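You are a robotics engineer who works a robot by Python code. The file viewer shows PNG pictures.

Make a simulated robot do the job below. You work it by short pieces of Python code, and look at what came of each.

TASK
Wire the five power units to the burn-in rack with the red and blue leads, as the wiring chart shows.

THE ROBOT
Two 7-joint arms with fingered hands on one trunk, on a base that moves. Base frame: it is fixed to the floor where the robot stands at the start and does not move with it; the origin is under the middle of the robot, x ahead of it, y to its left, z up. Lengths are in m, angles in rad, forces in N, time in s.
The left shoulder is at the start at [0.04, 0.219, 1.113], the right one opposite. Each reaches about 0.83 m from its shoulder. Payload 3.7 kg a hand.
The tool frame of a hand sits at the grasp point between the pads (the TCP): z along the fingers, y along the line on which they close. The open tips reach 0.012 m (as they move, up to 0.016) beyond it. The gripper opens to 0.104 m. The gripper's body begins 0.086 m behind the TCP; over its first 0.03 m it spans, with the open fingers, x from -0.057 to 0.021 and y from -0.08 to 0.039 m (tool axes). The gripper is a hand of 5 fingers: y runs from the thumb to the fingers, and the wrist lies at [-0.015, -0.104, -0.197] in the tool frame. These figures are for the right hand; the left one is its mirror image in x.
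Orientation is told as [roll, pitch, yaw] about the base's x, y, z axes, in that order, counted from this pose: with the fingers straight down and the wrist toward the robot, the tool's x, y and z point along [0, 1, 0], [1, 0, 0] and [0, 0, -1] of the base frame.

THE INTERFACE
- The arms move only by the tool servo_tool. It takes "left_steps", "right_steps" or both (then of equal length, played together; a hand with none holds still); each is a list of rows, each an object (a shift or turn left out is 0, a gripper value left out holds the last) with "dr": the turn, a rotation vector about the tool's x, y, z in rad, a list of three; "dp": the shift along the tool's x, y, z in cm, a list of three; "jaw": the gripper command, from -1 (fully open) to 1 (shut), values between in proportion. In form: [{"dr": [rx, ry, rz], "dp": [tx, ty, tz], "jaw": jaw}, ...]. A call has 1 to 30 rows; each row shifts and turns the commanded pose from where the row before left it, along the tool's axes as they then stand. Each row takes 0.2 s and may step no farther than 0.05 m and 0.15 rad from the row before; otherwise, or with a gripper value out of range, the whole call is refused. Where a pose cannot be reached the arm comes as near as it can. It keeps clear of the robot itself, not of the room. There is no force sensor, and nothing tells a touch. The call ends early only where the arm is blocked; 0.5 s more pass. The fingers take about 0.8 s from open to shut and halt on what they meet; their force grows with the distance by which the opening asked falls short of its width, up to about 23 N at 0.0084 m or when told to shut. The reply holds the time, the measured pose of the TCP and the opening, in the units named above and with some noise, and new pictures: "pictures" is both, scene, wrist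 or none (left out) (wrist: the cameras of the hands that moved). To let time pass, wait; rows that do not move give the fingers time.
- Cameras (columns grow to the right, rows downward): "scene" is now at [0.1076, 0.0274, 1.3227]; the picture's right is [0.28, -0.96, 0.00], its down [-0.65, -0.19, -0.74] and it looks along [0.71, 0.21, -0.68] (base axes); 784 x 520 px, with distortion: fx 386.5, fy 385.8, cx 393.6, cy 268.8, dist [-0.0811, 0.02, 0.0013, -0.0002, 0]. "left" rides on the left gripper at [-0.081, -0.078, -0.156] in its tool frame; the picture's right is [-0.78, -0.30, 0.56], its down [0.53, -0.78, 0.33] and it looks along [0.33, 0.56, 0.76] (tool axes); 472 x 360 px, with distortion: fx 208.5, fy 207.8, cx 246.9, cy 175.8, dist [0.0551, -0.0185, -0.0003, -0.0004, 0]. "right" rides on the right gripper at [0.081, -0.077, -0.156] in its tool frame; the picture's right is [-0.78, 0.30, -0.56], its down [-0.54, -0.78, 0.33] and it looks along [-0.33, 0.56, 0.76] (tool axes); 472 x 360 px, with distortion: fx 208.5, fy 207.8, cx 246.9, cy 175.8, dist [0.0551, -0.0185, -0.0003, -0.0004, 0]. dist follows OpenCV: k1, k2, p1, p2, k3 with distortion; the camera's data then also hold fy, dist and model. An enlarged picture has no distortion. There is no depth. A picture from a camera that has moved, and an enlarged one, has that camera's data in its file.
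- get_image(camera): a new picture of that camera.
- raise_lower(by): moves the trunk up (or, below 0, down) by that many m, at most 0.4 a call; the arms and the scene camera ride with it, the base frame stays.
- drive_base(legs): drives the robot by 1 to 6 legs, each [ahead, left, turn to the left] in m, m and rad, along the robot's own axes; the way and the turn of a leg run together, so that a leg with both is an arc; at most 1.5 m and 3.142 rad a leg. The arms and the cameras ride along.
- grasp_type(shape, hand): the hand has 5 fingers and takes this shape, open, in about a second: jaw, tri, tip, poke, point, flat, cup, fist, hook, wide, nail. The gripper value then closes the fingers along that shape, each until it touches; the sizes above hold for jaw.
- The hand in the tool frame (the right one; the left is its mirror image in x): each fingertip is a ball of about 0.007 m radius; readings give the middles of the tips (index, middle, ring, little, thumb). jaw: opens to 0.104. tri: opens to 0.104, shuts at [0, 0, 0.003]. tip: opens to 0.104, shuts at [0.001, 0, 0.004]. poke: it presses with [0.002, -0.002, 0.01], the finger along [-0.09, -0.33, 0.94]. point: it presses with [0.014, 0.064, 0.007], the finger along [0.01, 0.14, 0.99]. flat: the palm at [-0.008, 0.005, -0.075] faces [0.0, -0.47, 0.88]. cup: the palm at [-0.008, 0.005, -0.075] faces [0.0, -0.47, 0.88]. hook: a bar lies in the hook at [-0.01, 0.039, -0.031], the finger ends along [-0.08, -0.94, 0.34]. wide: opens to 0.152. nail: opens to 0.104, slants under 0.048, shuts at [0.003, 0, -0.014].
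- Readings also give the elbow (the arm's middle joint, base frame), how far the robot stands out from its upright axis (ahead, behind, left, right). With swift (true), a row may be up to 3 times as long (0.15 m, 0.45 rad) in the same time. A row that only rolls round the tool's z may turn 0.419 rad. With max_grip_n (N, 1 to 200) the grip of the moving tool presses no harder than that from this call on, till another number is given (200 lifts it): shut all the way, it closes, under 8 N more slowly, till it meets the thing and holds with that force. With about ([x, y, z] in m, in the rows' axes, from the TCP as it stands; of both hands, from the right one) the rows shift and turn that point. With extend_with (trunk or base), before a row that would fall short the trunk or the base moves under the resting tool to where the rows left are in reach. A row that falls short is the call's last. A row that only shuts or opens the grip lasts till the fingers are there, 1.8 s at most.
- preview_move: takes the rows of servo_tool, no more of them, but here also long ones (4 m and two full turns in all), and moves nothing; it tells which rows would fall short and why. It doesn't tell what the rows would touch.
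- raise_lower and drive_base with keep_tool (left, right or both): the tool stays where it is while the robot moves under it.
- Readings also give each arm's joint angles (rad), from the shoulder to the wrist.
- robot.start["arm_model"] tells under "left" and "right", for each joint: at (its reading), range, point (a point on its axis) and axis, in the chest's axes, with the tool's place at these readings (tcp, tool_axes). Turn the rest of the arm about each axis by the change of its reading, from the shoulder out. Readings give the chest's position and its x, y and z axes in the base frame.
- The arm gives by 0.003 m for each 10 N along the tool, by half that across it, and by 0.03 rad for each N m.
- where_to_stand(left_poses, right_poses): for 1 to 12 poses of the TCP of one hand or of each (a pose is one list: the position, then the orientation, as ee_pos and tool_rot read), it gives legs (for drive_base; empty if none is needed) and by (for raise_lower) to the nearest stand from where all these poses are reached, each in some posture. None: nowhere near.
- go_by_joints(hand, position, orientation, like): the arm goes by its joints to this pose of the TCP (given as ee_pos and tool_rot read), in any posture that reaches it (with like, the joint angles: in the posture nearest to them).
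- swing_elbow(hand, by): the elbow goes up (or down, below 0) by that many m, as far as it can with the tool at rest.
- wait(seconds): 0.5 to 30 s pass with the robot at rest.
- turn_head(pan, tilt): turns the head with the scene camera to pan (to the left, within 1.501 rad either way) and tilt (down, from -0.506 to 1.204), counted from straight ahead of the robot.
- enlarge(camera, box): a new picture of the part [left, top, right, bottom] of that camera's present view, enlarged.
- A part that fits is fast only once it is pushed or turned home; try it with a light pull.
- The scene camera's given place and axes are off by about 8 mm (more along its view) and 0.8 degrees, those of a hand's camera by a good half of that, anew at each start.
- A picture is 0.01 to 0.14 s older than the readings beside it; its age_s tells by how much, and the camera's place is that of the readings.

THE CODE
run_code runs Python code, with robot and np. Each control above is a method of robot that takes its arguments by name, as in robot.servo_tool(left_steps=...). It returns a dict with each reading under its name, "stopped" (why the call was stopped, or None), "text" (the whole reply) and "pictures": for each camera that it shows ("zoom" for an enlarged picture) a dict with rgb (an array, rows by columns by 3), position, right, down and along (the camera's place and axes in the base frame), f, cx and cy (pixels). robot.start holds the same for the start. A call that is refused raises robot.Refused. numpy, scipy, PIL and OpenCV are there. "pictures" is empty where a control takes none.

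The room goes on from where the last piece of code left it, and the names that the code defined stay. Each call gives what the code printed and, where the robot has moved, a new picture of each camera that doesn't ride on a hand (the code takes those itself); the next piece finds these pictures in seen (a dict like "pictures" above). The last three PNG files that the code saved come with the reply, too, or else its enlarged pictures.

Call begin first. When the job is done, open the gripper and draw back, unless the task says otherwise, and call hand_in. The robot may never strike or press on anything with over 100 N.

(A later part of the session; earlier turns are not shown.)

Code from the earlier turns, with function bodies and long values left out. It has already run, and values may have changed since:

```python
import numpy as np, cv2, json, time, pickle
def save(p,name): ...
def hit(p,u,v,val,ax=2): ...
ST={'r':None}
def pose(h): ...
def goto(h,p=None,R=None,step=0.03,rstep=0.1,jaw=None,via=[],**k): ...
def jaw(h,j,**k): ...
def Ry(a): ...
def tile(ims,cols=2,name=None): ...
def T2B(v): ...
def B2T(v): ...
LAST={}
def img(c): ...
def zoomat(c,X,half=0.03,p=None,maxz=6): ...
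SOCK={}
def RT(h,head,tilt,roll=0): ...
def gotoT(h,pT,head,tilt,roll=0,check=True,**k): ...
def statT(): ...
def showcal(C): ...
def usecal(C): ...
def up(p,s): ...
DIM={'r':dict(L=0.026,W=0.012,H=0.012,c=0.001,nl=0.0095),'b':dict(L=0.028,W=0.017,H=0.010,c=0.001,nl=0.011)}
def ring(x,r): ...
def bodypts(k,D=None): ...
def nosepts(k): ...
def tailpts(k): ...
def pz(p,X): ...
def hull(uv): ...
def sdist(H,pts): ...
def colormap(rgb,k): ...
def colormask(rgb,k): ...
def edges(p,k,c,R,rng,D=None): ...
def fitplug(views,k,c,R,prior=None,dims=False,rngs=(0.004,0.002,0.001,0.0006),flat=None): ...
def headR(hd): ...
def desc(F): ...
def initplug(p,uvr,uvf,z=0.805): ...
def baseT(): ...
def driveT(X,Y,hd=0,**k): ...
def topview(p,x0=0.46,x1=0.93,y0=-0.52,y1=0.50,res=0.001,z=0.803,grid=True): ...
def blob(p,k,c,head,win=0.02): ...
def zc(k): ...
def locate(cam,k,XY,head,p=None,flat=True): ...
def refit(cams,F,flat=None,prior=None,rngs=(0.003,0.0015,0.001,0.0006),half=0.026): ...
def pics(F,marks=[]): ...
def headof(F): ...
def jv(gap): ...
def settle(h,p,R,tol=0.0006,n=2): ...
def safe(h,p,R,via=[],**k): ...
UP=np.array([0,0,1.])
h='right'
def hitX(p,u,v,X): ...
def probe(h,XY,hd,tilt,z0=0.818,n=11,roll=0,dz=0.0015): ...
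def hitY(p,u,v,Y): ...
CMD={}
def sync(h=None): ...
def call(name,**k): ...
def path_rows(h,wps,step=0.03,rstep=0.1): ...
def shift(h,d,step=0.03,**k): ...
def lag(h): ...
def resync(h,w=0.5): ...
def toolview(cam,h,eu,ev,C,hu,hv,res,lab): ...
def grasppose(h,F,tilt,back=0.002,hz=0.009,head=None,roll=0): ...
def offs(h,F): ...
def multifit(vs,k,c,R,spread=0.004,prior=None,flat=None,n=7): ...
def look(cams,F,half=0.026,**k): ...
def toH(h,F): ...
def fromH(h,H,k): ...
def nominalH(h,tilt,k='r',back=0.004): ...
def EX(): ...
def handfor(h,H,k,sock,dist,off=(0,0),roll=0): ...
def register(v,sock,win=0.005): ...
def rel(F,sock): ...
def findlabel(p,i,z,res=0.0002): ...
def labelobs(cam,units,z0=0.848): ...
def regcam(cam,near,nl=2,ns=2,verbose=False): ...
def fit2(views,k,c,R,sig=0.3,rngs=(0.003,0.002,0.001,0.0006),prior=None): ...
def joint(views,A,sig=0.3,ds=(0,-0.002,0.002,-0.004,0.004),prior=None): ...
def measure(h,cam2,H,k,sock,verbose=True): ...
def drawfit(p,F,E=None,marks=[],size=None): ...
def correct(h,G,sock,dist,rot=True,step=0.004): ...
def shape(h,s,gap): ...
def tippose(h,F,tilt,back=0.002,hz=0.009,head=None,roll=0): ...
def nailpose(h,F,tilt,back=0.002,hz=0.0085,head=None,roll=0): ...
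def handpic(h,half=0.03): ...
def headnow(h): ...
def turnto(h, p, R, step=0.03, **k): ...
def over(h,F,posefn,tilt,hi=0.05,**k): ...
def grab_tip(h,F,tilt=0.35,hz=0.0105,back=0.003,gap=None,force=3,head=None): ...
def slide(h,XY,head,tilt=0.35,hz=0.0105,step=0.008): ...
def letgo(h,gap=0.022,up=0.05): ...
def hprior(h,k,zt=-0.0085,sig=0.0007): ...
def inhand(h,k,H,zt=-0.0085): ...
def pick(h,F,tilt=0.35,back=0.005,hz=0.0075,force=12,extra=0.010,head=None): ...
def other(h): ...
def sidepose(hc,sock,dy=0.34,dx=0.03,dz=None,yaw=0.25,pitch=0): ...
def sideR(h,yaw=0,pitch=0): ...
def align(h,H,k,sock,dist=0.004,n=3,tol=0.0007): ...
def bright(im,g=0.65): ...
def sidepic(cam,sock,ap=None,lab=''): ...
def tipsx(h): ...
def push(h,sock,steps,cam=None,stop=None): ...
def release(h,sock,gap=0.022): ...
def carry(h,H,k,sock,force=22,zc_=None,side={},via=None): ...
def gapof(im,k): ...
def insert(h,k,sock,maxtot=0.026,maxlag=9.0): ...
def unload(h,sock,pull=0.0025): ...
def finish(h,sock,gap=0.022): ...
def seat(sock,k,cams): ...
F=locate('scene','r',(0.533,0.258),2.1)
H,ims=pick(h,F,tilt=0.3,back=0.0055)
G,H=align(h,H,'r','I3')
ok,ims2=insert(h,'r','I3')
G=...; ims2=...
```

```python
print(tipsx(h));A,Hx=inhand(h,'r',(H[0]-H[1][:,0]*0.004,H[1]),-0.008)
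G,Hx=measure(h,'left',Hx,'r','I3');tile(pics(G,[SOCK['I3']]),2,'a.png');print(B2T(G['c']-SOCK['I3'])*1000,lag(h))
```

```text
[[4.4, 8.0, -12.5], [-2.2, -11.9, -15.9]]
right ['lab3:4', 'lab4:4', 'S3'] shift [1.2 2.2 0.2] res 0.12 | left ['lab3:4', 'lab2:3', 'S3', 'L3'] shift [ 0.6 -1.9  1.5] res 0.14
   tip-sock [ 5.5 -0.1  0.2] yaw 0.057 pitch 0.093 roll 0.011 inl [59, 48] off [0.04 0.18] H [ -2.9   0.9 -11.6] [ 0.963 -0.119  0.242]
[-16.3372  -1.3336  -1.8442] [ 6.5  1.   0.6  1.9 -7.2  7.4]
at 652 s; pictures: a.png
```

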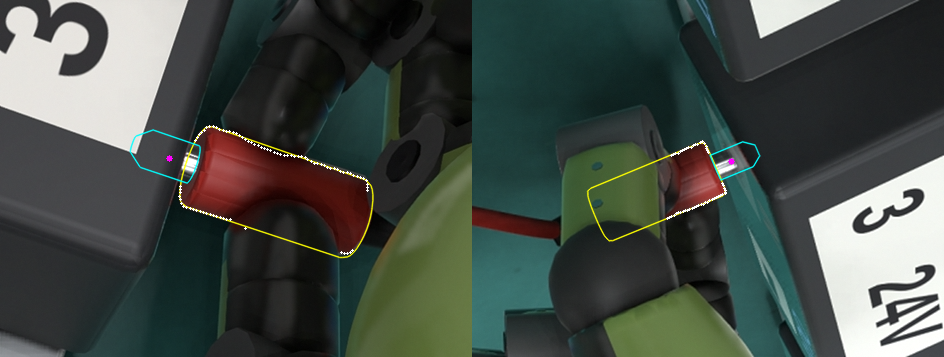

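```python
ims2=[]
for d in [(0,0.0015,0.0025),(0.002,0.001,0.001)]:
    shift(h,T2B(d),step=0.002);call('wait',seconds=0.5);ap,sh,p,i=regcam('left',SOCK['I3'],nl=1,ns=0);im=sidepic('left','I3',ap);g=gapof(im,'r');print(lag(h),tipsx(h),g);ims2.append(im)
tile(ims2,4,'b.png');
```

```text
[ 3.8  2.2  2.4  0.9 -7.1  9.4] [[4.4, 8.0, -12.5], [-2.2, -11.9, -15.9]] 0.125
[ 5.7  3.1  3.1 -0.2 -8.1  9.4] [[4.4, 8.0, -12.5], [-2.2, -11.9, -15.9]] 0.125
at 655 s; pictures: scene, b.png
```

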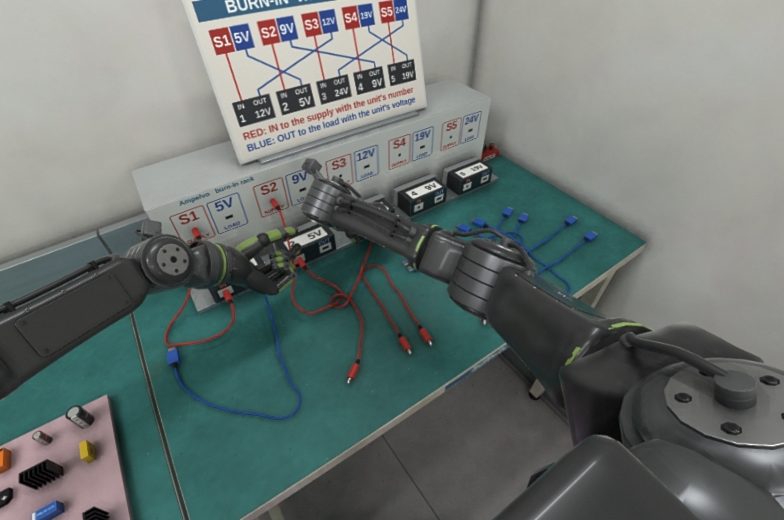

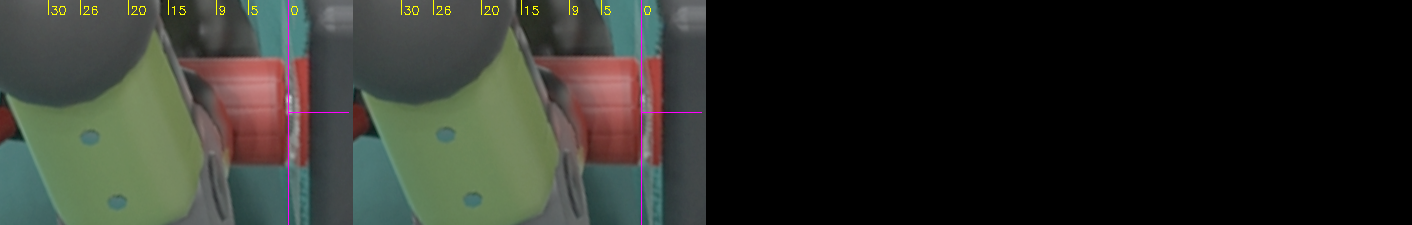

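```python
lib20=r'''
def insert(h,k,sock,maxtot=0.027,maxlag=9.0):
    resync(h,0.7);cam=other(h);ims=[];tot=0;seated=False;s=1 if h=='right' else -1;g=9
    for d,c in [(0.008,0),(0.005,0.5),(0.003,1),(0.003,1),(0.003,0.7),(0.002,0.3),(0.002,0)]:
        if tot+d>maxtot+1e-6: break
        c*=(1 if k=='r' else 0.5)*(g>2)
        shift(h,T2B([d,s*c*0.0007,c*0.001]),step=0.0025);call('wait',seconds=0.5);tot+=d;l=lag(h)
        ap,sh,p,i=regcam(cam,SOCK[sock],nl=1,ns=0);im=sidepic(cam,sock,ap);g=gapof(im,k)
        cv2.putText(im,'%s tot %.0f lag %.1f gap %s'%(sock,tot*1000,l[0],g),(2,218),0,0.45,(255,255,0),1);ims.append(im)
        print('tot',round(tot*1000),'lag',l[:3],'gap',g,'fingers',ST['r'][h+'_finger_gap'])
        if seated: break
        if g is None or l[0]>maxlag or (tot>=0.013 and g>7.0): break
        if g<1.0:
            seated=True
            if l[0]>5.5 and k=='r': break
    return seated,ims
def finish(h,sock,k,gap=None):
    shift(h,T2B([0.001,0,0]));ims=[unload(h,sock),release(h,sock,gap or (0.017 if k=='r' else 0.020))];G=seat(sock,k,['left','right']);return ims
def seat(sock,k,cams):
    c=SOCK[sock]-EX()*0.013;vs=[]
    for cam in cams:
        ap,sh,p,i=regcam(cam,c,nl=1,ns=1);vs.append(ap(zoomat(cam,c,0.026,p,maxz=10)))
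    G=fit2(vs,k,c,headR(0),rngs=(0.002,0.001,0.0006));print(sock,'front gap mm %.2f'%((B2T(SOCK[sock]-G['c'])[0]-0.013)*1000),rel(G,sock));return G
'''
open('lib20.py','w').write(lib20); exec(lib20)
shift(h,T2B([-0.001,0,0]))
ims2=finish(h,'I3','r')
safe('left',CMD['left'][0]+T2B([-0.08,0.25,0.10]),CMD['left'][1]);gotoT(h,[0.76,-0.15,0.96],0.3,0.3)
Sx=img('scene');save(zoomat('scene',T2B([0.70,0.12,0.81]),0.11,Sx),'a.png');tile(ims2,4,'b.png');
```

```text
pull [0.3 0.7 0.7]
open 0.017
I3 front gap mm -0.16 tip-sock [ 9.1 -0.9 -0.2] yaw 0.033 pitch 0.029 roll -0.005 inl [103, 120]
!! goto err right [ 0.0007 -0.004  -0.0031] [-0.0019  0.0035  0.0011]
at 667 s; pictures: scene, a.png, b.png
```

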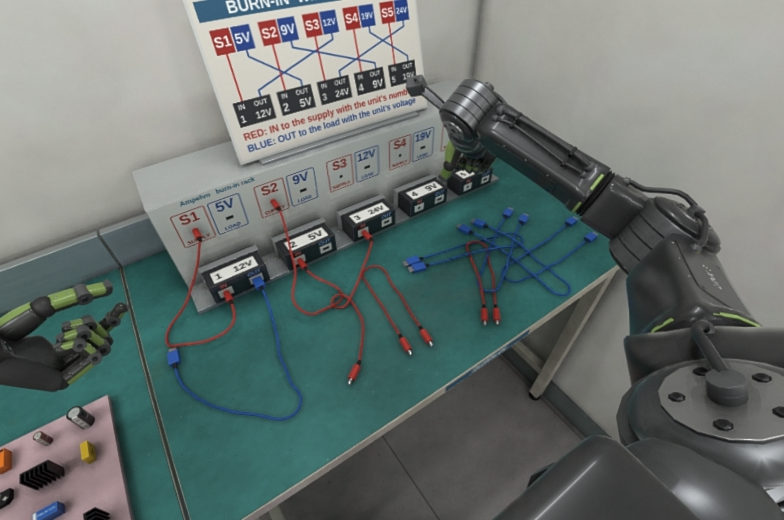

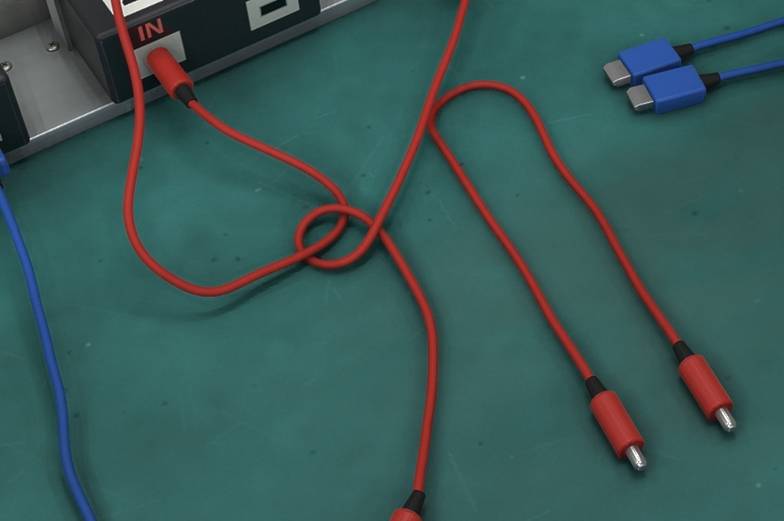

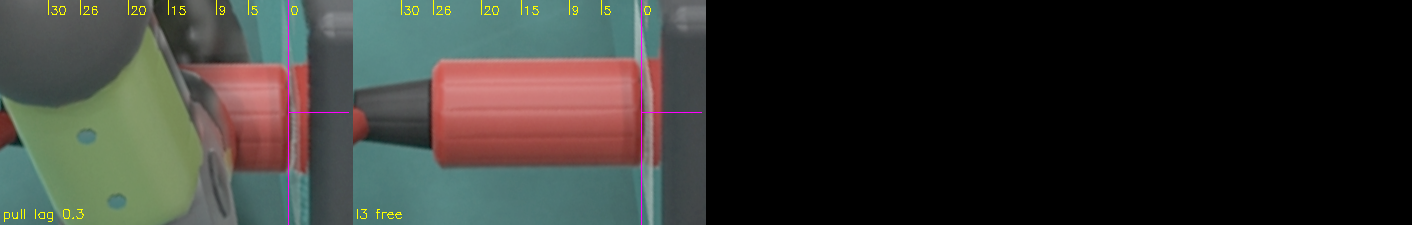

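```python
resync(h,0.8)
c=B2T(hit(Sx,354,374,0.805));F=locate('scene','r',c,2.4);print(desc(F))
H,ims=pick(h,F,tilt=0.35,back=0.0055)
H=carry(h,H,'r','S3',side=dict(dz=0.15,dx=0.04));statT()
G,H=align(h,H,'r','S3');tile(pics(G,[SOCK['S3']])+[LAST['right'],LAST['left']],2,'a.png');
```

```text
c [0.5853 0.187  0.8054] head 2.205 pitch(up) 0.006 roll -0.011 inl [117] rms [0.074]
!! goto err right [-0.0023  0.0019  0.0007] [ 0.0059 -0.0054  0.0003]
pick lag [-0.6  0.3 -1.9] gap 0.0068 0.0062
c [0.5832 0.1831 0.8259] head 2.285 pitch(up) -0.034 roll -0.013 inl [72] rms [0.11] plug in tool [ 4.1 -1.5 -7.8] axis [ 0.923 -0.087  0.375]; tips along/side/up [[-3.5, 9.3, 4.8], [-3.1, -11.8, 6.9]] gap 0.0047
tip-sock [-39.2  -0.9   1.9] yaw -0.112 pitch 0.083 roll -0.014 inl [71] plug in tool [ 6.3 -2.5 -6.6] axis [0.954 0.026 0.3  ]; tips along/side/up [[-4.3, 9.3, 5.4], [-6.3, -10.8, 7.7]] gap 0.0039
left [0.8456 0.1777 0.9997] head -0.763 tilt 1.569 roll -1.568 gap 0.0199 q [ 1.45 -0.03 -1.56  0.7   2.16 -0.77  2.24] elb [0.55 0.55 1.14]
right [0.8875 0.0033 0.9207] head 0.022 tilt 0.303 roll -0.002 gap 0.0035 q [ 1.22  0.34 -0.86  0.78  0.22 -1.58  1.85] elb [0.52 0.05 1.08]
base [0.1966 0.3637] -0.01 out [0.706, 0.337, 0.273, 0.406] chest z 1.1709 t 691.1
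right ['lab3:1', 'lab4:3'] shift [ 1.  -0.2 -0. ] res 0.07 | left ['lab3:3', 'lab2:3'] shift [ 2.  -0.5  1.2] res 0.06
   tip-sock [-11.2  -1.    2.5] yaw 0.035 pitch 0.065 roll -0.027 inl [60, 53] off [ 0.38 -0.08] H [ 6.5 -3.2 -7.3] [ 0.972 -0.013  0.236]
right ['lab3:1', 'lab4:4'] shift [-0.2  1.4 -1. ] res 0.06 | left ['lab3:3', 'lab2:3'] shift [ 2.  -0.5  1.2] res 0.06
   tip-sock [-4.4  1.2 -0.1] yaw 0.010 pitch 0.012 roll -0.029 inl [65, 41] off [0.25 0.07] H [ 7.8 -0.8 -9.1] [ 0.974 -0.013  0.226]
right ['lab3:1', 'lab4:4'] shift [ 0.5 -0.3 -0.1] res 0.04 | left ['lab3:3', 'lab2:3'] shift [ 2.1 -0.6  1.2] res 0.06
   tip-sock [-3.7  1.2  1.2] yaw 0.015 pitch 0.018 roll -0.032 inl [68, 36] off [0.21 0.1 ] H [ 6.2 -3.6 -7.9] [ 0.977 -0.037  0.209]
right ['lab3:1', 'lab4:4'] shift [-0.2 -0.   0.4] res 0.05 | left ['lab3:3', 'lab2:3'] shift [ 2.  -0.5  1.2] res 0.06
   tip-sock [-3.6  0.5 -0.7] yaw 0.040 pitch -0.002 roll -0.028 inl [63, 39] off [0.28 0.12] H [ 7.3 -3.4 -8.1] [ 0.976 -0.071  0.207]
at 696 s; pictures: scene, a.png
```

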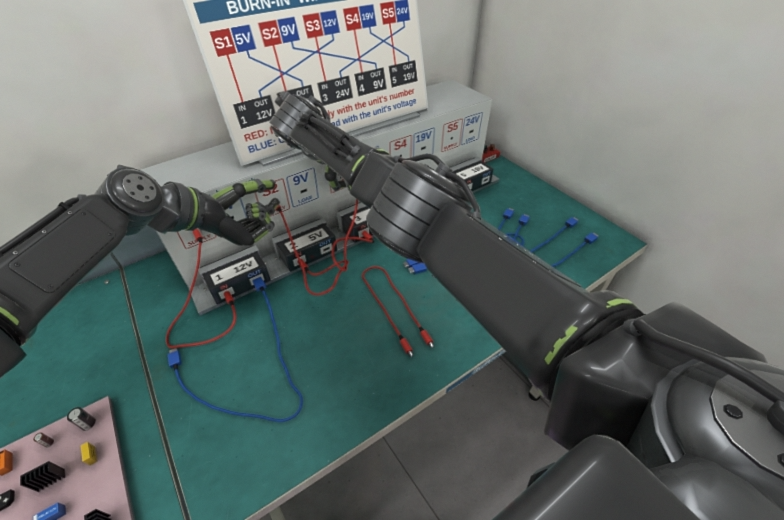

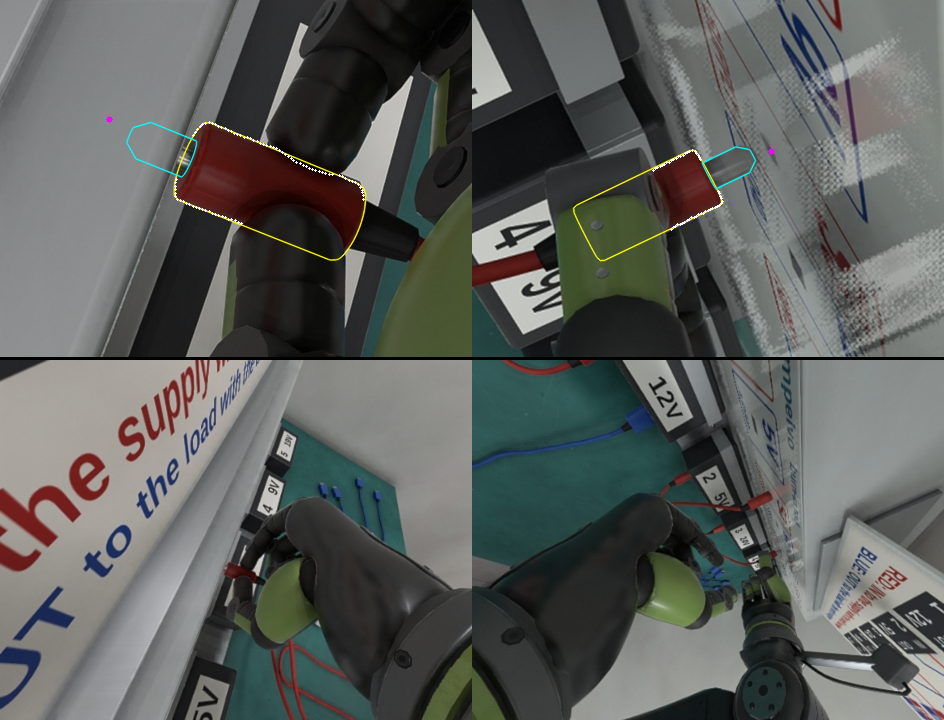

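```python
def camclear(h):
    p,R=pose(h);s=1 if h=='right' else -1;o=[]
    for c in [(0.103,-0.085,-0.176),(0.088,-0.08,-0.156)]:
        X=B2T(p+R@np.array([s*c[0],c[1],c[2]]));o.append((0.955+(X[2]-1.005)*0.238 if X[2]>1.005 else 0.9256)-X[0])
    return round(min(o)*1000,1)
print('camera clearance mm',camclear(h))
shift(h,T2B([0,-0.0004,0.0005]))
ok,ims2=insert(h,'r','S3',maxtot=0.023);print(ok,camclear(h))
tile(ims2,4,'b.png');
```

```text
camera clearance mm 18.5
!! ['right hand out of reach, approached as far as the arm can: row 4 (row 4: the arm is stretched; short by 0.004 m and 0.0 rad)']
tot 8 lag [-0.1 -0.1  0.2] gap 7.75 fingers 0.0035
!! ['right hand out of reach, approached as far as the arm can: row 2 (row 2: the arm is stretched; short by 0.004 m and 0.0 rad)']
tot 13 lag [-0.6 -0.9 -0.1] gap 7.625 fingers 0.003
False 16.6
at 700 s; pictures: scene, b.png
```

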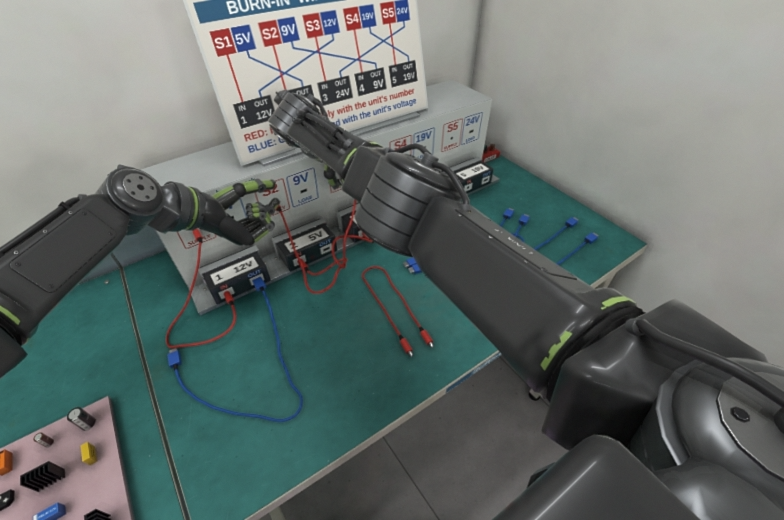

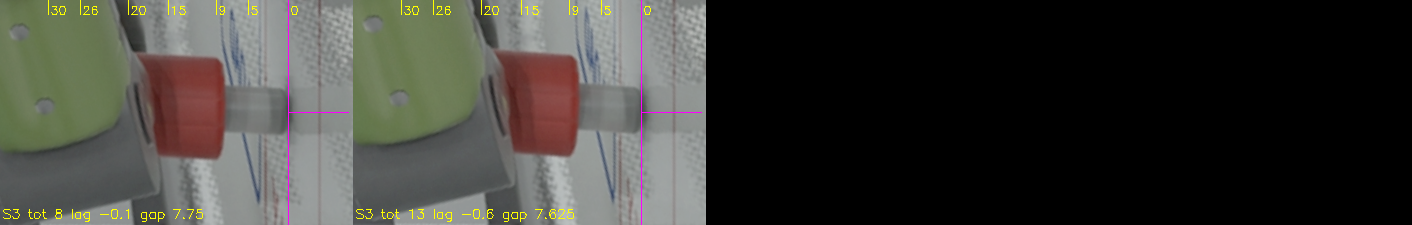

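```python
shift(h,T2B([-0.014,0,0]),step=0.004);jaw(h,1,max_grip_n=14)
r=call('drive_base',legs=[[0.04,-0.02,0]],keep_tool='both');statT()
A,H=inhand(h,'r',H,-0.008);print(rel(A,'S3'),offs(h,A))
G,H=align(h,H,'r','S3');tile(pics(G,[SOCK['S3']]),2,'a.png');print(camclear(h))
```

```text
left [0.8457 0.1778 0.9993] head -0.515 tilt 1.569 roll -1.569 gap 0.0199 q [ 1.52  0.16 -1.7   1.09  2.13 -0.6   2.44] elb [0.59 0.59 1.15]
right [0.8835 0.0051 0.9218] head -0.033 tilt 0.215 roll 0.001 gap 0.0036 q [ 1.16  0.37 -0.83  0.99  0.22 -1.83  1.89] elb [0.55 0.02 1.06]
base [0.2366 0.3412] -0.015 out [0.663, 0.338, 0.319, 0.4] chest z 1.1686 t 705.4
tip-sock [-14.1  -3.5  -1.3] yaw -0.154 pitch -0.095 roll -0.038 inl [67] plug in tool [ 7.7 -3.1 -6. ] axis [0.945 0.121 0.303]; tips along/side/up [[-4.0, 10.6, 6.0], [-7.1, -10.1, 8.2]] gap 0.0036
right ['lab3:2', 'lab4:4'] shift [-0.2  0.1  0. ] res 0.05 | left ['lab3:3', 'lab2:3'] shift [-0.  -0.7  1.2] res 0.06
   tip-sock [-14.2  -3.1  -0.5] yaw -0.134 pitch -0.053 roll -0.037 inl [68, 28] off [0.19 0.1 ] H [ 7.6 -3.1 -5.8] [0.959 0.101 0.264]
right ['lab3:0', 'lab4:2'] shift [-0.4  0.2 -0.2] res 0.01 | left ['lab3:4', 'lab2:3'] shift [-0.  -0.7  1.3] res 0.08
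   tip-sock [-5.3  0.5  0.6] yaw 0.021 pitch 0.029 roll -0.043 inl [65, 55] off [0.28 0.12] H [ 7.1 -1.9 -5.7] [0.968 0.078 0.237]
44.6
at 708 s; pictures: scene, a.png
```

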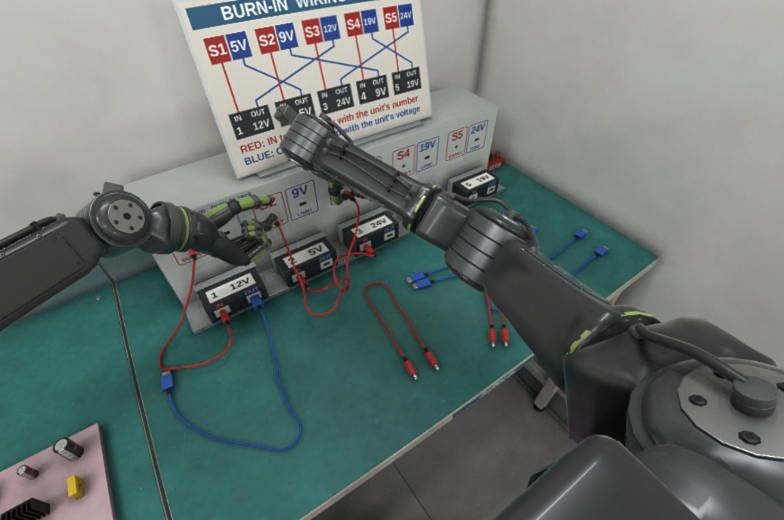

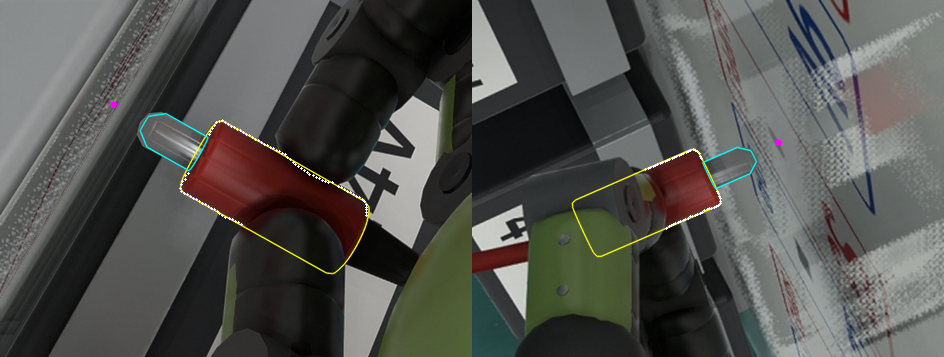

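```python
shift(h,T2B([0.001,-0.0003,-0.0003]))
ok,ims2=insert(h,'r','S3',maxtot=0.023);print(ok,camclear(h))
tile(ims2,4,'b.png');
```

```text
tot 8 lag [-0.5 -0.4  1. ] gap 7.125 fingers 0.0029
tot 13 lag [1.8 0.7 1.1] gap 5.125 fingers 0.0038
tot 16 lag [3.2 1.5 1.1] gap 3.875 fingers 0.0038
tot 19 lag [2.8 1.7 2.4] gap 3.25 fingers 0.0038
tot 22 lag [3.1 2.1 2.4] gap 3.25 fingers 0.0039
False 22.7
at 717 s; pictures: scene, b.png
```

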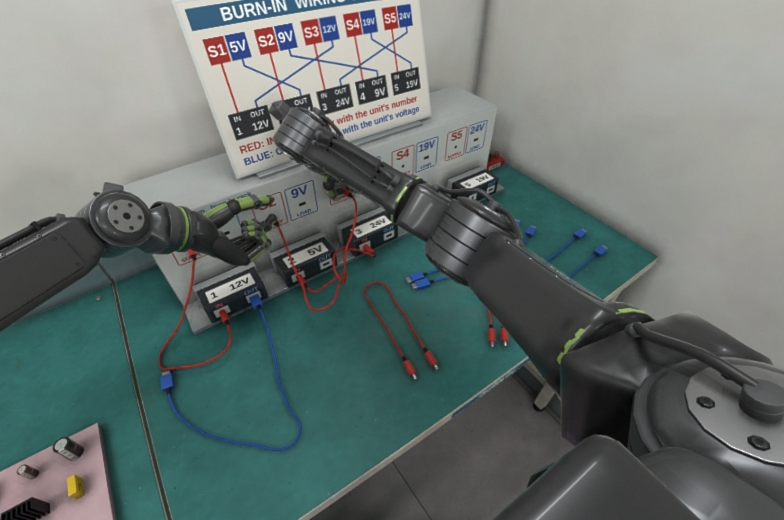

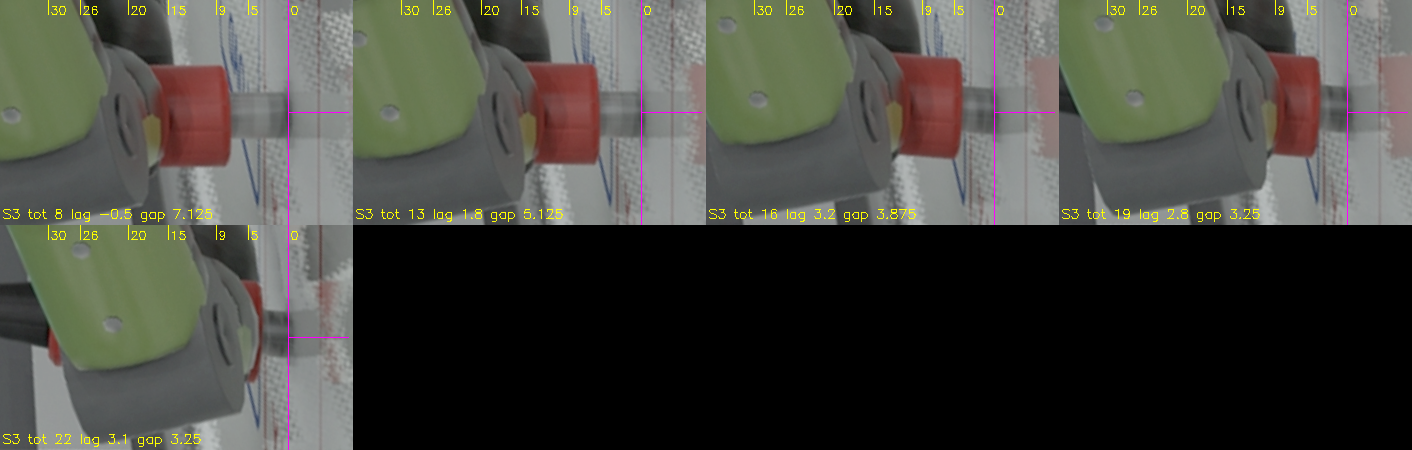

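```python
shift(h,T2B([-0.0005,-0.002,-0.003]),step=0.002);call('wait',seconds=0.5)
ap,sh,p,i=regcam('left',SOCK['S3'],nl=1,ns=0);im=sidepic('left','S3',ap);print(lag(h),tipsx(h),gapof(im,'r'))
tile([im,handpic(h)],2,'b.png');
```

```text
[ 2.5  0.4 -0.2  1.  -2.7  1.1] [[3.6, 8.3, -12.7], [2.8, -12.9, -15.1]] 3.25
at 719 s; pictures: scene, b.png
```

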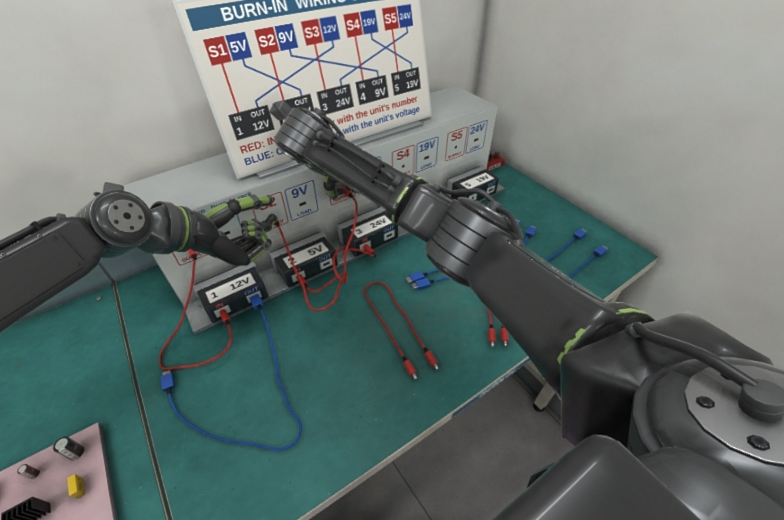

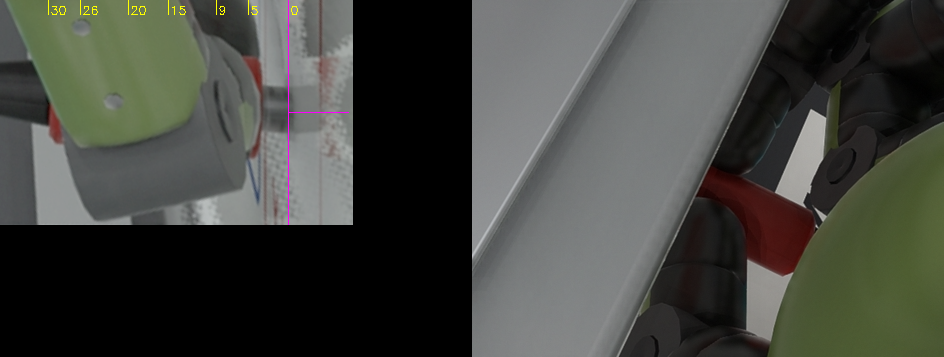

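```python
shift(h,T2B([-0.002,0,0]));jaw(h,jv(0.014),max_grip_n=12);call('wait',seconds=0.5)
shift(h,T2B([-0.016,0,0.0]),step=0.004);call('wait',seconds=0.5);resync(h,0.7)
F=dict(k='r',c=SOCK['S3']-EX()*0.0165+UP*0.001,R=headR(0),D=DIM['r'])
G,Hx=measure(h,'left',toH(h,F),'r','S3');print(B2T(G['c']-SOCK['S3'])*1000,tipsx(h),offs(h,dict(G,c=G['c']-G['sh'])))
tile(pics(G,[SOCK['S3']]),2,'a.png');
```

```text
right ['lab3:0', 'lab4:2'] shift [ 0.6  0.2 -0.3] res 0.02 | left ['lab3:3', 'lab2:3'] shift [ 0.2 -1.9  1. ] res 0.09
   tip-sock [ 5.3 -0.3 -0.7] yaw 0.007 pitch 0.005 roll -0.019 inl [86, 51] off [0.31 0.12] H [ 9.7 -2.1 -5.7] [0.961 0.094 0.259]
[-16.7129  -0.4558  -0.8374] [[2.8, 14.9, -13.5], [2.8, -15.4, -15.5]] plug in tool [ 9.7 -2.1 -5.7] axis [0.961 0.094 0.259]; tips along/side/up [[-7.0, 17.0, 5.7], [-10.4, -13.3, 7.7]] gap 0.0151
at 723 s; pictures: scene, a.png
```

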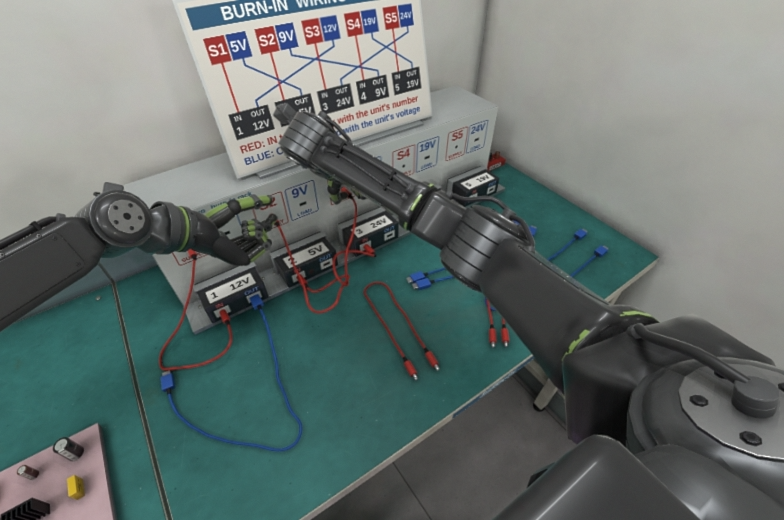

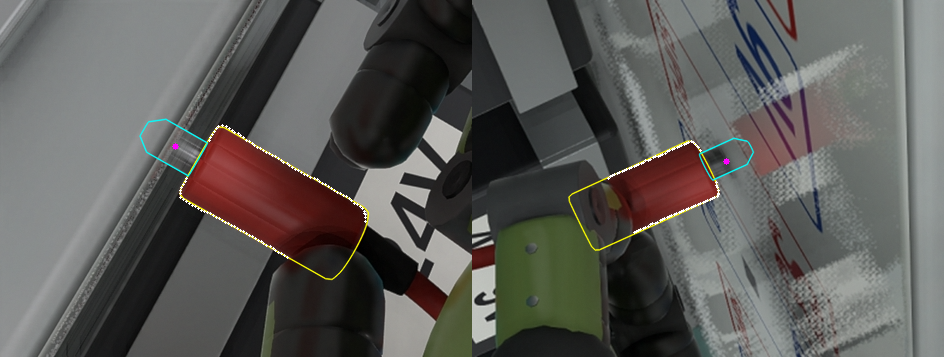

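```python
lib21=r'''
def regrip(h,G,along=-0.008,up=0.0015,tilt=0.28,force=22):
    k=G['k'];jaw(h,jv(DIM[k]['W']+0.006),max_grip_n=12)
    R=RT(h,0,tilt);mid=G['c']-G['sh']+G['R'][:,0]*along+UP*up
    p=mid-R@np.array([0.003 if h=='right' else -0.003,-0.001,-0.0143]);resync(h,0.7);goto(h,p,R,step=0.003,rstep=0.04);print('lag',lag(h))
    jaw(h,1,max_grip_n=6);call('wait',seconds=0.5);jaw(h,1,max_grip_n=force);r=call('wait',seconds=0.5);print('regrip gap',r[h+'_finger_gap'],tipsx(h),lag(h))
def pushmore(h,k,sock,n=4,d=0.003,maxlag=10):
    ims=[];cam=other(h);seated=False
    for i in range(n):
        shift(h,T2B([d,0,0]),step=0.003);call('wait',seconds=0.5);l=lag(h)
        ap,sh,p,i=regcam(cam,SOCK[sock],nl=1,ns=0);im=sidepic(cam,sock,ap);g=gapof(im,k);ims.append(im);print('lag',l[:3],'gap',g,ST['r'][h+'_finger_gap'])
        if g is not None and g<0.8: seated=True;break
        if l[0]>maxlag: break
    return seated,ims
'''
open('lib21.py','w').write(lib21); exec(lib21)
regrip(h,G);ims=[sidepic('left','S3')]
ok,ims2=pushmore(h,'r','S3');print(ok,camclear(h));tile(ims+ims2,4,'b.png');
```

```text
lag [ 0.7  0.7  0.3 -3.  -3.   0.1]
regrip gap 0.0054 [[4.2, 8.2, -14.1], [2.1, -12.1, -15.9]] [ 0.5  0.9  0.5 -4.  -4.   1.1]
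lag [3.4 1.4 1.3] gap 3.125 0.0054
lag [4.8 1.6 0.7] gap 3.125 0.0054
lag [6.6 1.5 0.1] gap 3.0 0.0054
lag [7.6 1.6 0.6] gap 2.75 0.0057
False 22.8
at 733 s; pictures: scene, b.png
```

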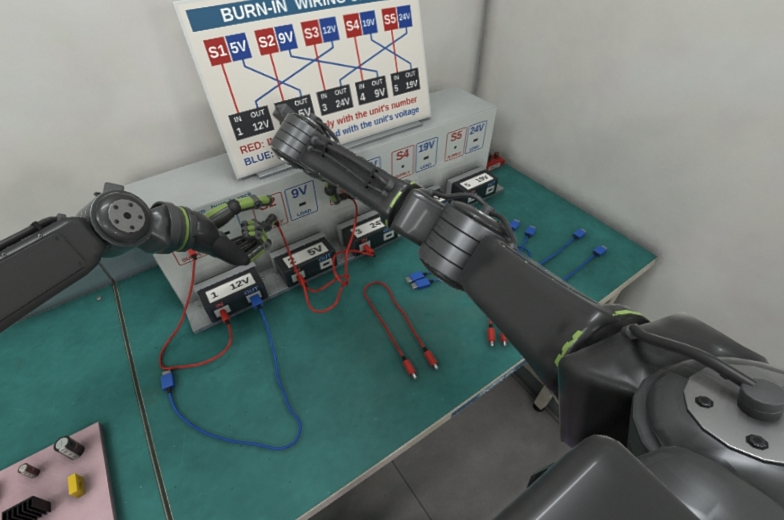

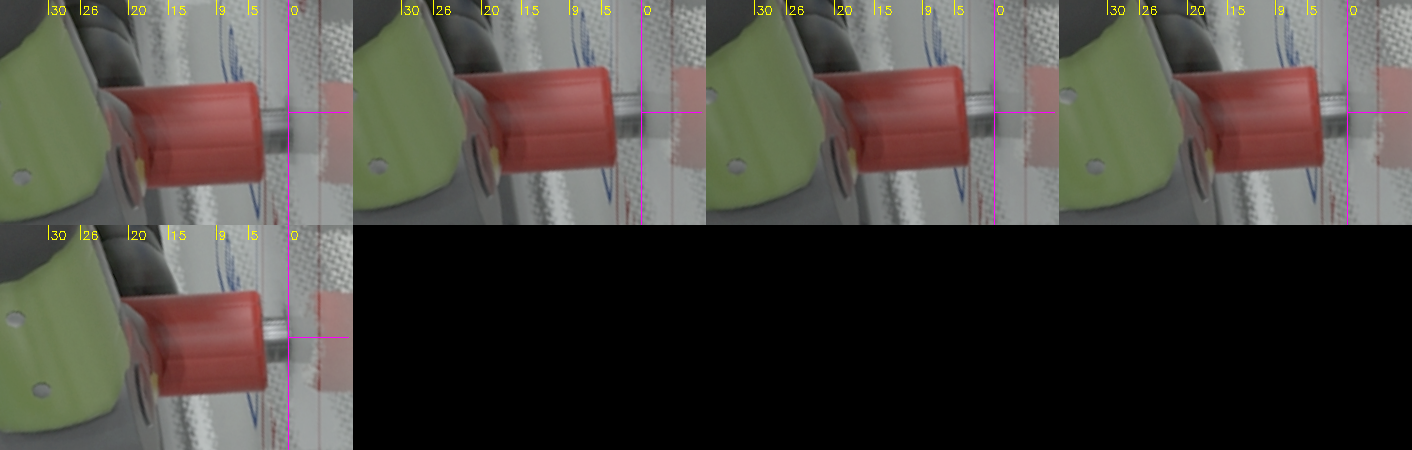

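```python
def nudge(h,k,sock,d):
    cam=other(h);shift(h,T2B(d),step=0.002);call('wait',seconds=0.5);ap,sh,p,i=regcam(cam,SOCK[sock],nl=1,ns=0);im=sidepic(cam,sock,ap);g=gapof(im,k);print(lag(h)[:3],tipsx(h),g);return g,im
ims2=[]
for d in [(0,0.0005,0.002),(0,0.001,0.0015),(0.0015,0,0)]:
    g,im=nudge(h,'r','S3',d);ims2.append(im)
    if g<0.8: break
tile(ims2,4,'b.png');
```

```text
[6.2 2.7 1.1] [[3.6, 8.7, -13.7], [-1.1, -11.0, -16.3]] 2.0
[5.5 1.6 1.1] [[3.6, 8.7, -13.7], [-1.1, -11.0, -16.3]] 0.0
at 735 s; pictures: scene, b.png
```

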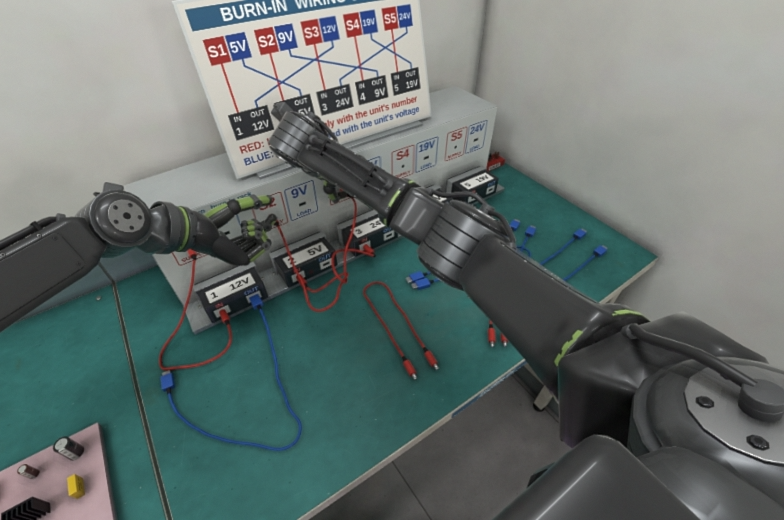

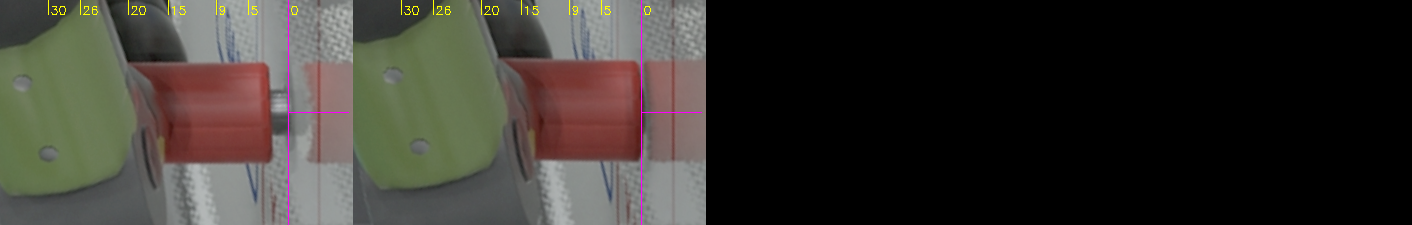

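```python
lib22=r'''
def cant(h,k,sock,g,ap2,p2):
    c=SOCK[sock]-EX()*(0.013+g/1000);ap,sh,p,i=regcam(h,c,nl=1,ns=1)
    vs=[ap2(zoomat(other(h),c,0.026,p2,maxz=9)),ap(zoomat(h,c,0.026,p,maxz=9))]
    def pr(cc,RR):
        a=B2T(RR[:,0]);d=B2T(cc-SOCK[sock]);q=d-a*d[0]/a[0];return np.repeat(q[1:]*1000/0.4*0.05,20)
    best=None
    for dz in(0,-0.0015,0.0015):
        G=fit2(vs,k,c+UP*dz,headR(0)@Ry(dz/0.017),rngs=(0.0015,0.001,0.0006),prior=pr,sig=0.4)
        if best is None or sum(G['inl'])>sum(best['inl']): best=G
    return best
def insert(h,k,sock,maxtot=0.027,maxlag=9.0,steps=(0.008,0.005,0.0025,0.0025,0.002,0.002,0.002,0.0015,0.0015),first=True):
    if first: resync(h,0.7)
    cam=other(h);ims=[];tot=0;seated=False;s=1 if h=='right' else -1;e=np.zeros(2)
    for d in steps:
        if tot+d>maxtot+1e-6: break
        if first and abs(tot-0.008)<1e-6 and k=='r': e=e+[s*0.0003,0.0003]
        shift(h,T2B([d,*e]),step=0.0025);call('wait',seconds=0.5);tot+=d;l=lag(h);e=np.zeros(2)
        ap,sh,p,i=regcam(cam,SOCK[sock],nl=1,ns=0);im=sidepic(cam,sock,ap);g=gapof(im,k);txt=''
        if g is not None and 1.5<g<6.0 and not seated:
            G=cant(h,k,sock,g,ap,p);a=B2T(G['R'][:,0]);txt='yaw %.3f pitch %.3f inl %s'%(a[1],a[2],G['inl'])
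            if G['inl'][0]>20: e=np.clip(np.array([a[1]*(G['inl'][1]>25),a[2]])*0.025,-0.0018,0.0018)
        cv2.putText(im,'%s tot %.0f lag %.1f gap %s'%(sock,tot*1000,l[0],g),(2,218),0,0.45,(255,255,0),1);ims.append(im)
        print('tot',round(tot*1000,1),'lag',l[:3],'gap',g,'f',ST['r'][h+'_finger_gap'],txt)
        if seated: break
        if g is None or l[0]>maxlag or (first and tot>=0.013 and g>7.0): break
        if g<1.0:
            seated=True
            if l[0]>5.5 and k=='r': break
    return seated,ims[-4:]
'''
open('lib22.py','w').write(lib22); exec(lib22)
ims2=finish(h,'S3','r',gap=0.018)
safe('left',CMD['left'][0]+T2B([-0.13,0.25,0.06]),CMD['left'][1]);gotoT(h,[0.76,-0.17,0.98],0.3,0.3)
Sx=img('scene');save(topview(Sx,0.48,0.93,-0.5,0.5,0.0009),'a.png');tile(ims2,4,'b.png');
```

```text
pull [-0.4  0.3  1.6]
open 0.019
S3 front gap mm -0.14 tip-sock [ 9.1 -1.1 -0.7] yaw -0.007 pitch 0.031 roll -0.005 inl [88, 115]
at 746 s; pictures: scene, a.png, b.png
```

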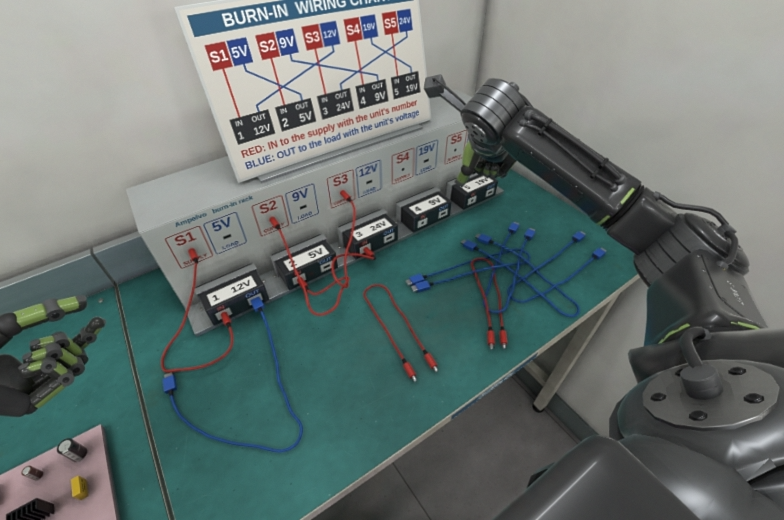

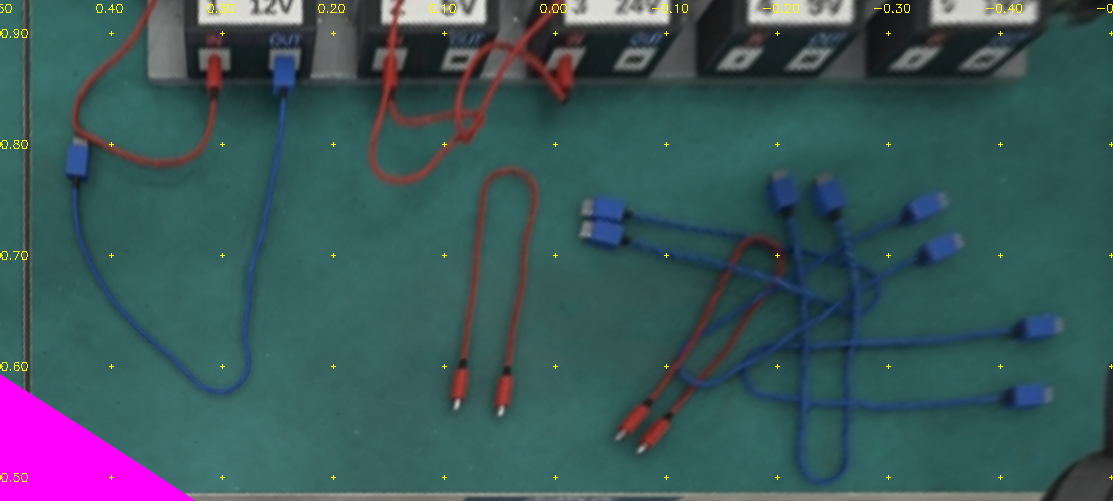

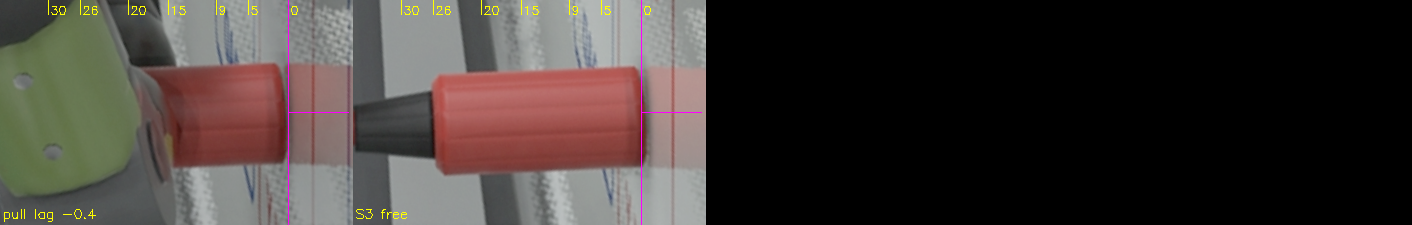

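```python
gotoT(h,[0.70,0.0,0.98],1.0,0.3);driveT(0.235,0.22);call('turn_head',pan=-0.45,tilt=0.9);resync(h,0.5)
F=locate('scene','r',(0.58,0.085),3.05);print(desc(F))
gotoT(h,[0.62,0.06,0.90],2.2,0.3)
G=grab_tip(h,F);slide(h,(0.575,0.15),2.4);letgo(h);gotoT(h,[0.62,0.08,0.88],2.7,0.3);statT()
F=locate('scene','r',(0.575,0.045),3.05);print(desc(F));save(topview(LAST['scene'],0.48,0.93,-0.3,0.3,0.0009),'a.png')
```

```text
c [0.581  0.088  0.8054] head 2.985 pitch(up) 0.006 roll -0.000 inl [117] rms [0.064]
tip grab gap 0.0031 [-1.6 -1.7 -0.5  2.8 -1.5 -5. ]
slid gap 0.0015 [-1.2 -1.3  0.1  0.1 -1.4  1.1]
left [0.7149 0.3075 1.0613] head -1.388 tilt 1.571 roll -1.569 gap 0.0199 q [ 1.62  1.07 -1.67  1.94  2.12 -0.71  2.43] elb [0.45 0.71 1.18]
right [0.6195 0.0815 0.8811] head 2.704 tilt 0.302 roll -0.006 gap 0.0216 q [ 0.67  0.86 -0.77  1.91  1.56 -1.25 -0.3 ] elb [ 0.42 -0.23  1.02]
base [0.2339 0.2192] -0.008 out [0.491, 0.335, 0.556, 0.53] chest z 1.1746 t 768.7
c [0.5743 0.0481 0.8053] head 2.960 pitch(up) 0.007 roll 0.052 inl [119] rms [0.075]
at 769 s; pictures: scene, a.png
```

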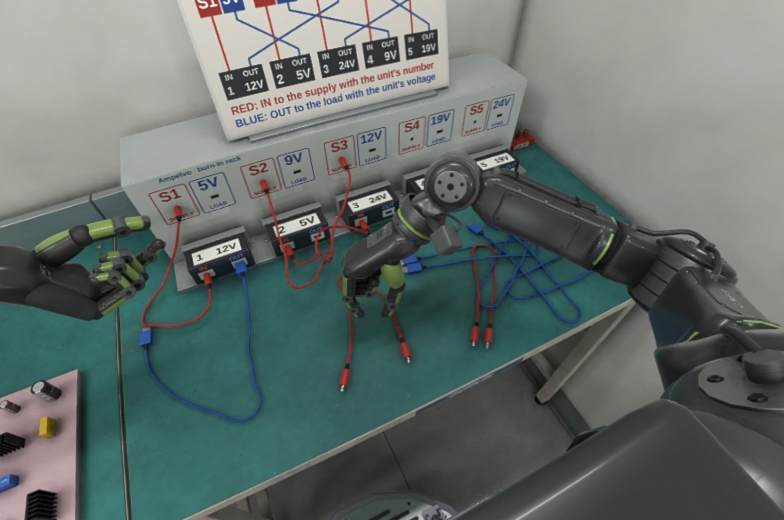

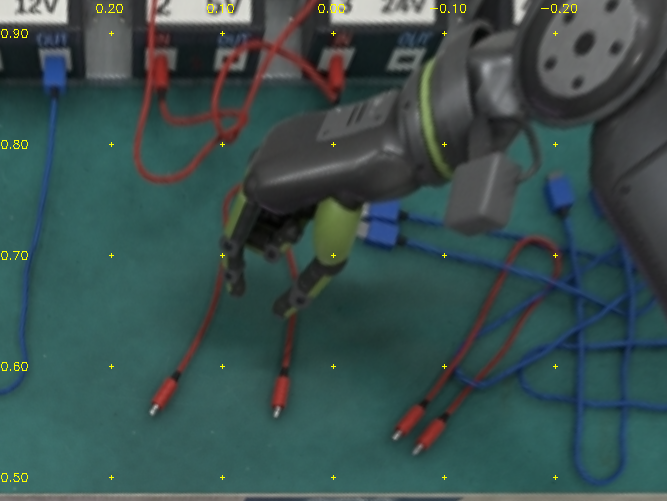

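```python
H,ims=pick(h,F,tilt=0.3,back=0.006)
H=carry(h,H,'r','I4',zc_=0.88,side=dict(dz=0.195));statT()
G,H=align(h,H,'r','I4');tile(pics(G,[SOCK['I4']])+[LAST['right'],LAST['left']],2,'a.png');
```

```text
pick lag [-0.3 -1.8  0.7] gap 0.0081 0.0062
c [0.5722 0.0452 0.8246] head 2.966 pitch(up) -0.061 roll 0.061 inl [77] rms [0.097] plug in tool [ 5.7 -1.4 -7.7] axis [ 0.935 -0.012  0.354]; tips along/side/up [[-4.1, 10.7, 4.2], [-4.7, -12.0, 5.8]] gap 0.0062
tip-sock [-37.9   0.6   2.3] yaw 0.030 pitch 0.089 roll 0.056 inl [61] plug in tool [ 6.9 -1.  -6.6] axis [ 0.961 -0.043  0.272]; tips along/side/up [[-3.5, 9.7, 5.8], [-5.9, -10.7, 6.7]] gap 0.005
left [0.7831 0.0253 0.9454] head -0.726 tilt 1.570 roll -1.569 gap 0.0199 q [ 1.45  0.16 -1.81  1.31  1.82 -0.39  2.78] elb [0.59 0.47 1.13]
right [ 0.8127 -0.1454  0.8188] head -0.042 tilt 0.279 roll -0.002 gap 0.0047 q [ 0.71  0.48 -0.61  1.35  0.03 -1.76  1.97] elb [ 0.47 -0.14  0.97]
base [0.2339 0.2192] -0.008 out [0.591, 0.334, 0.318, 0.434] chest z 1.1765 t 794.5
right ['lab4:4', 'lab5:4', 'S4'] shift [-1.  -0.1  0.2] res 0.11 | left ['lab4:4', 'lab3:4', 'S4', 'L4'] shift [ 0.1 -1.2  1.2] res 0.09
   tip-sock [-11.5   0.1   0.7] yaw -0.046 pitch 0.020 roll 0.052 inl [56, 37] off [0.01 0.3 ] H [ 7.6 -2.5 -7.6] [0.967 0.004 0.256]
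right ['lab4:4', 'lab5:4', 'S4'] shift [-0.   0.4  0.3] res 0.11 | left ['lab4:4', 'lab3:4', 'S4', 'L4'] shift [ 0.2 -1.2  1.3] res 0.09
   tip-sock [-3.3 -0.3  1.9] yaw 0.007 pitch 0.024 roll 0.042 inl [55, 40] off [0.08 0.26] H [ 7.1 -1.2 -7.4] [ 0.973 -0.009  0.232]
right ['lab4:4', 'lab5:4', 'S4'] shift [1.4 1.3 1. ] res 0.13 | left ['lab4:4', 'lab3:4', 'S4', 'L4'] shift [ 0.1 -1.3  1.3] res 0.09
   tip-sock [-3.7  0.7 -0.6] yaw 0.001 pitch -0.008 roll 0.042 inl [55, 43] off [0.02 0.3 ] H [ 7.1  0.1 -7.2] [ 0.97  -0.001  0.243]
at 798 s; pictures: scene, a.png
```

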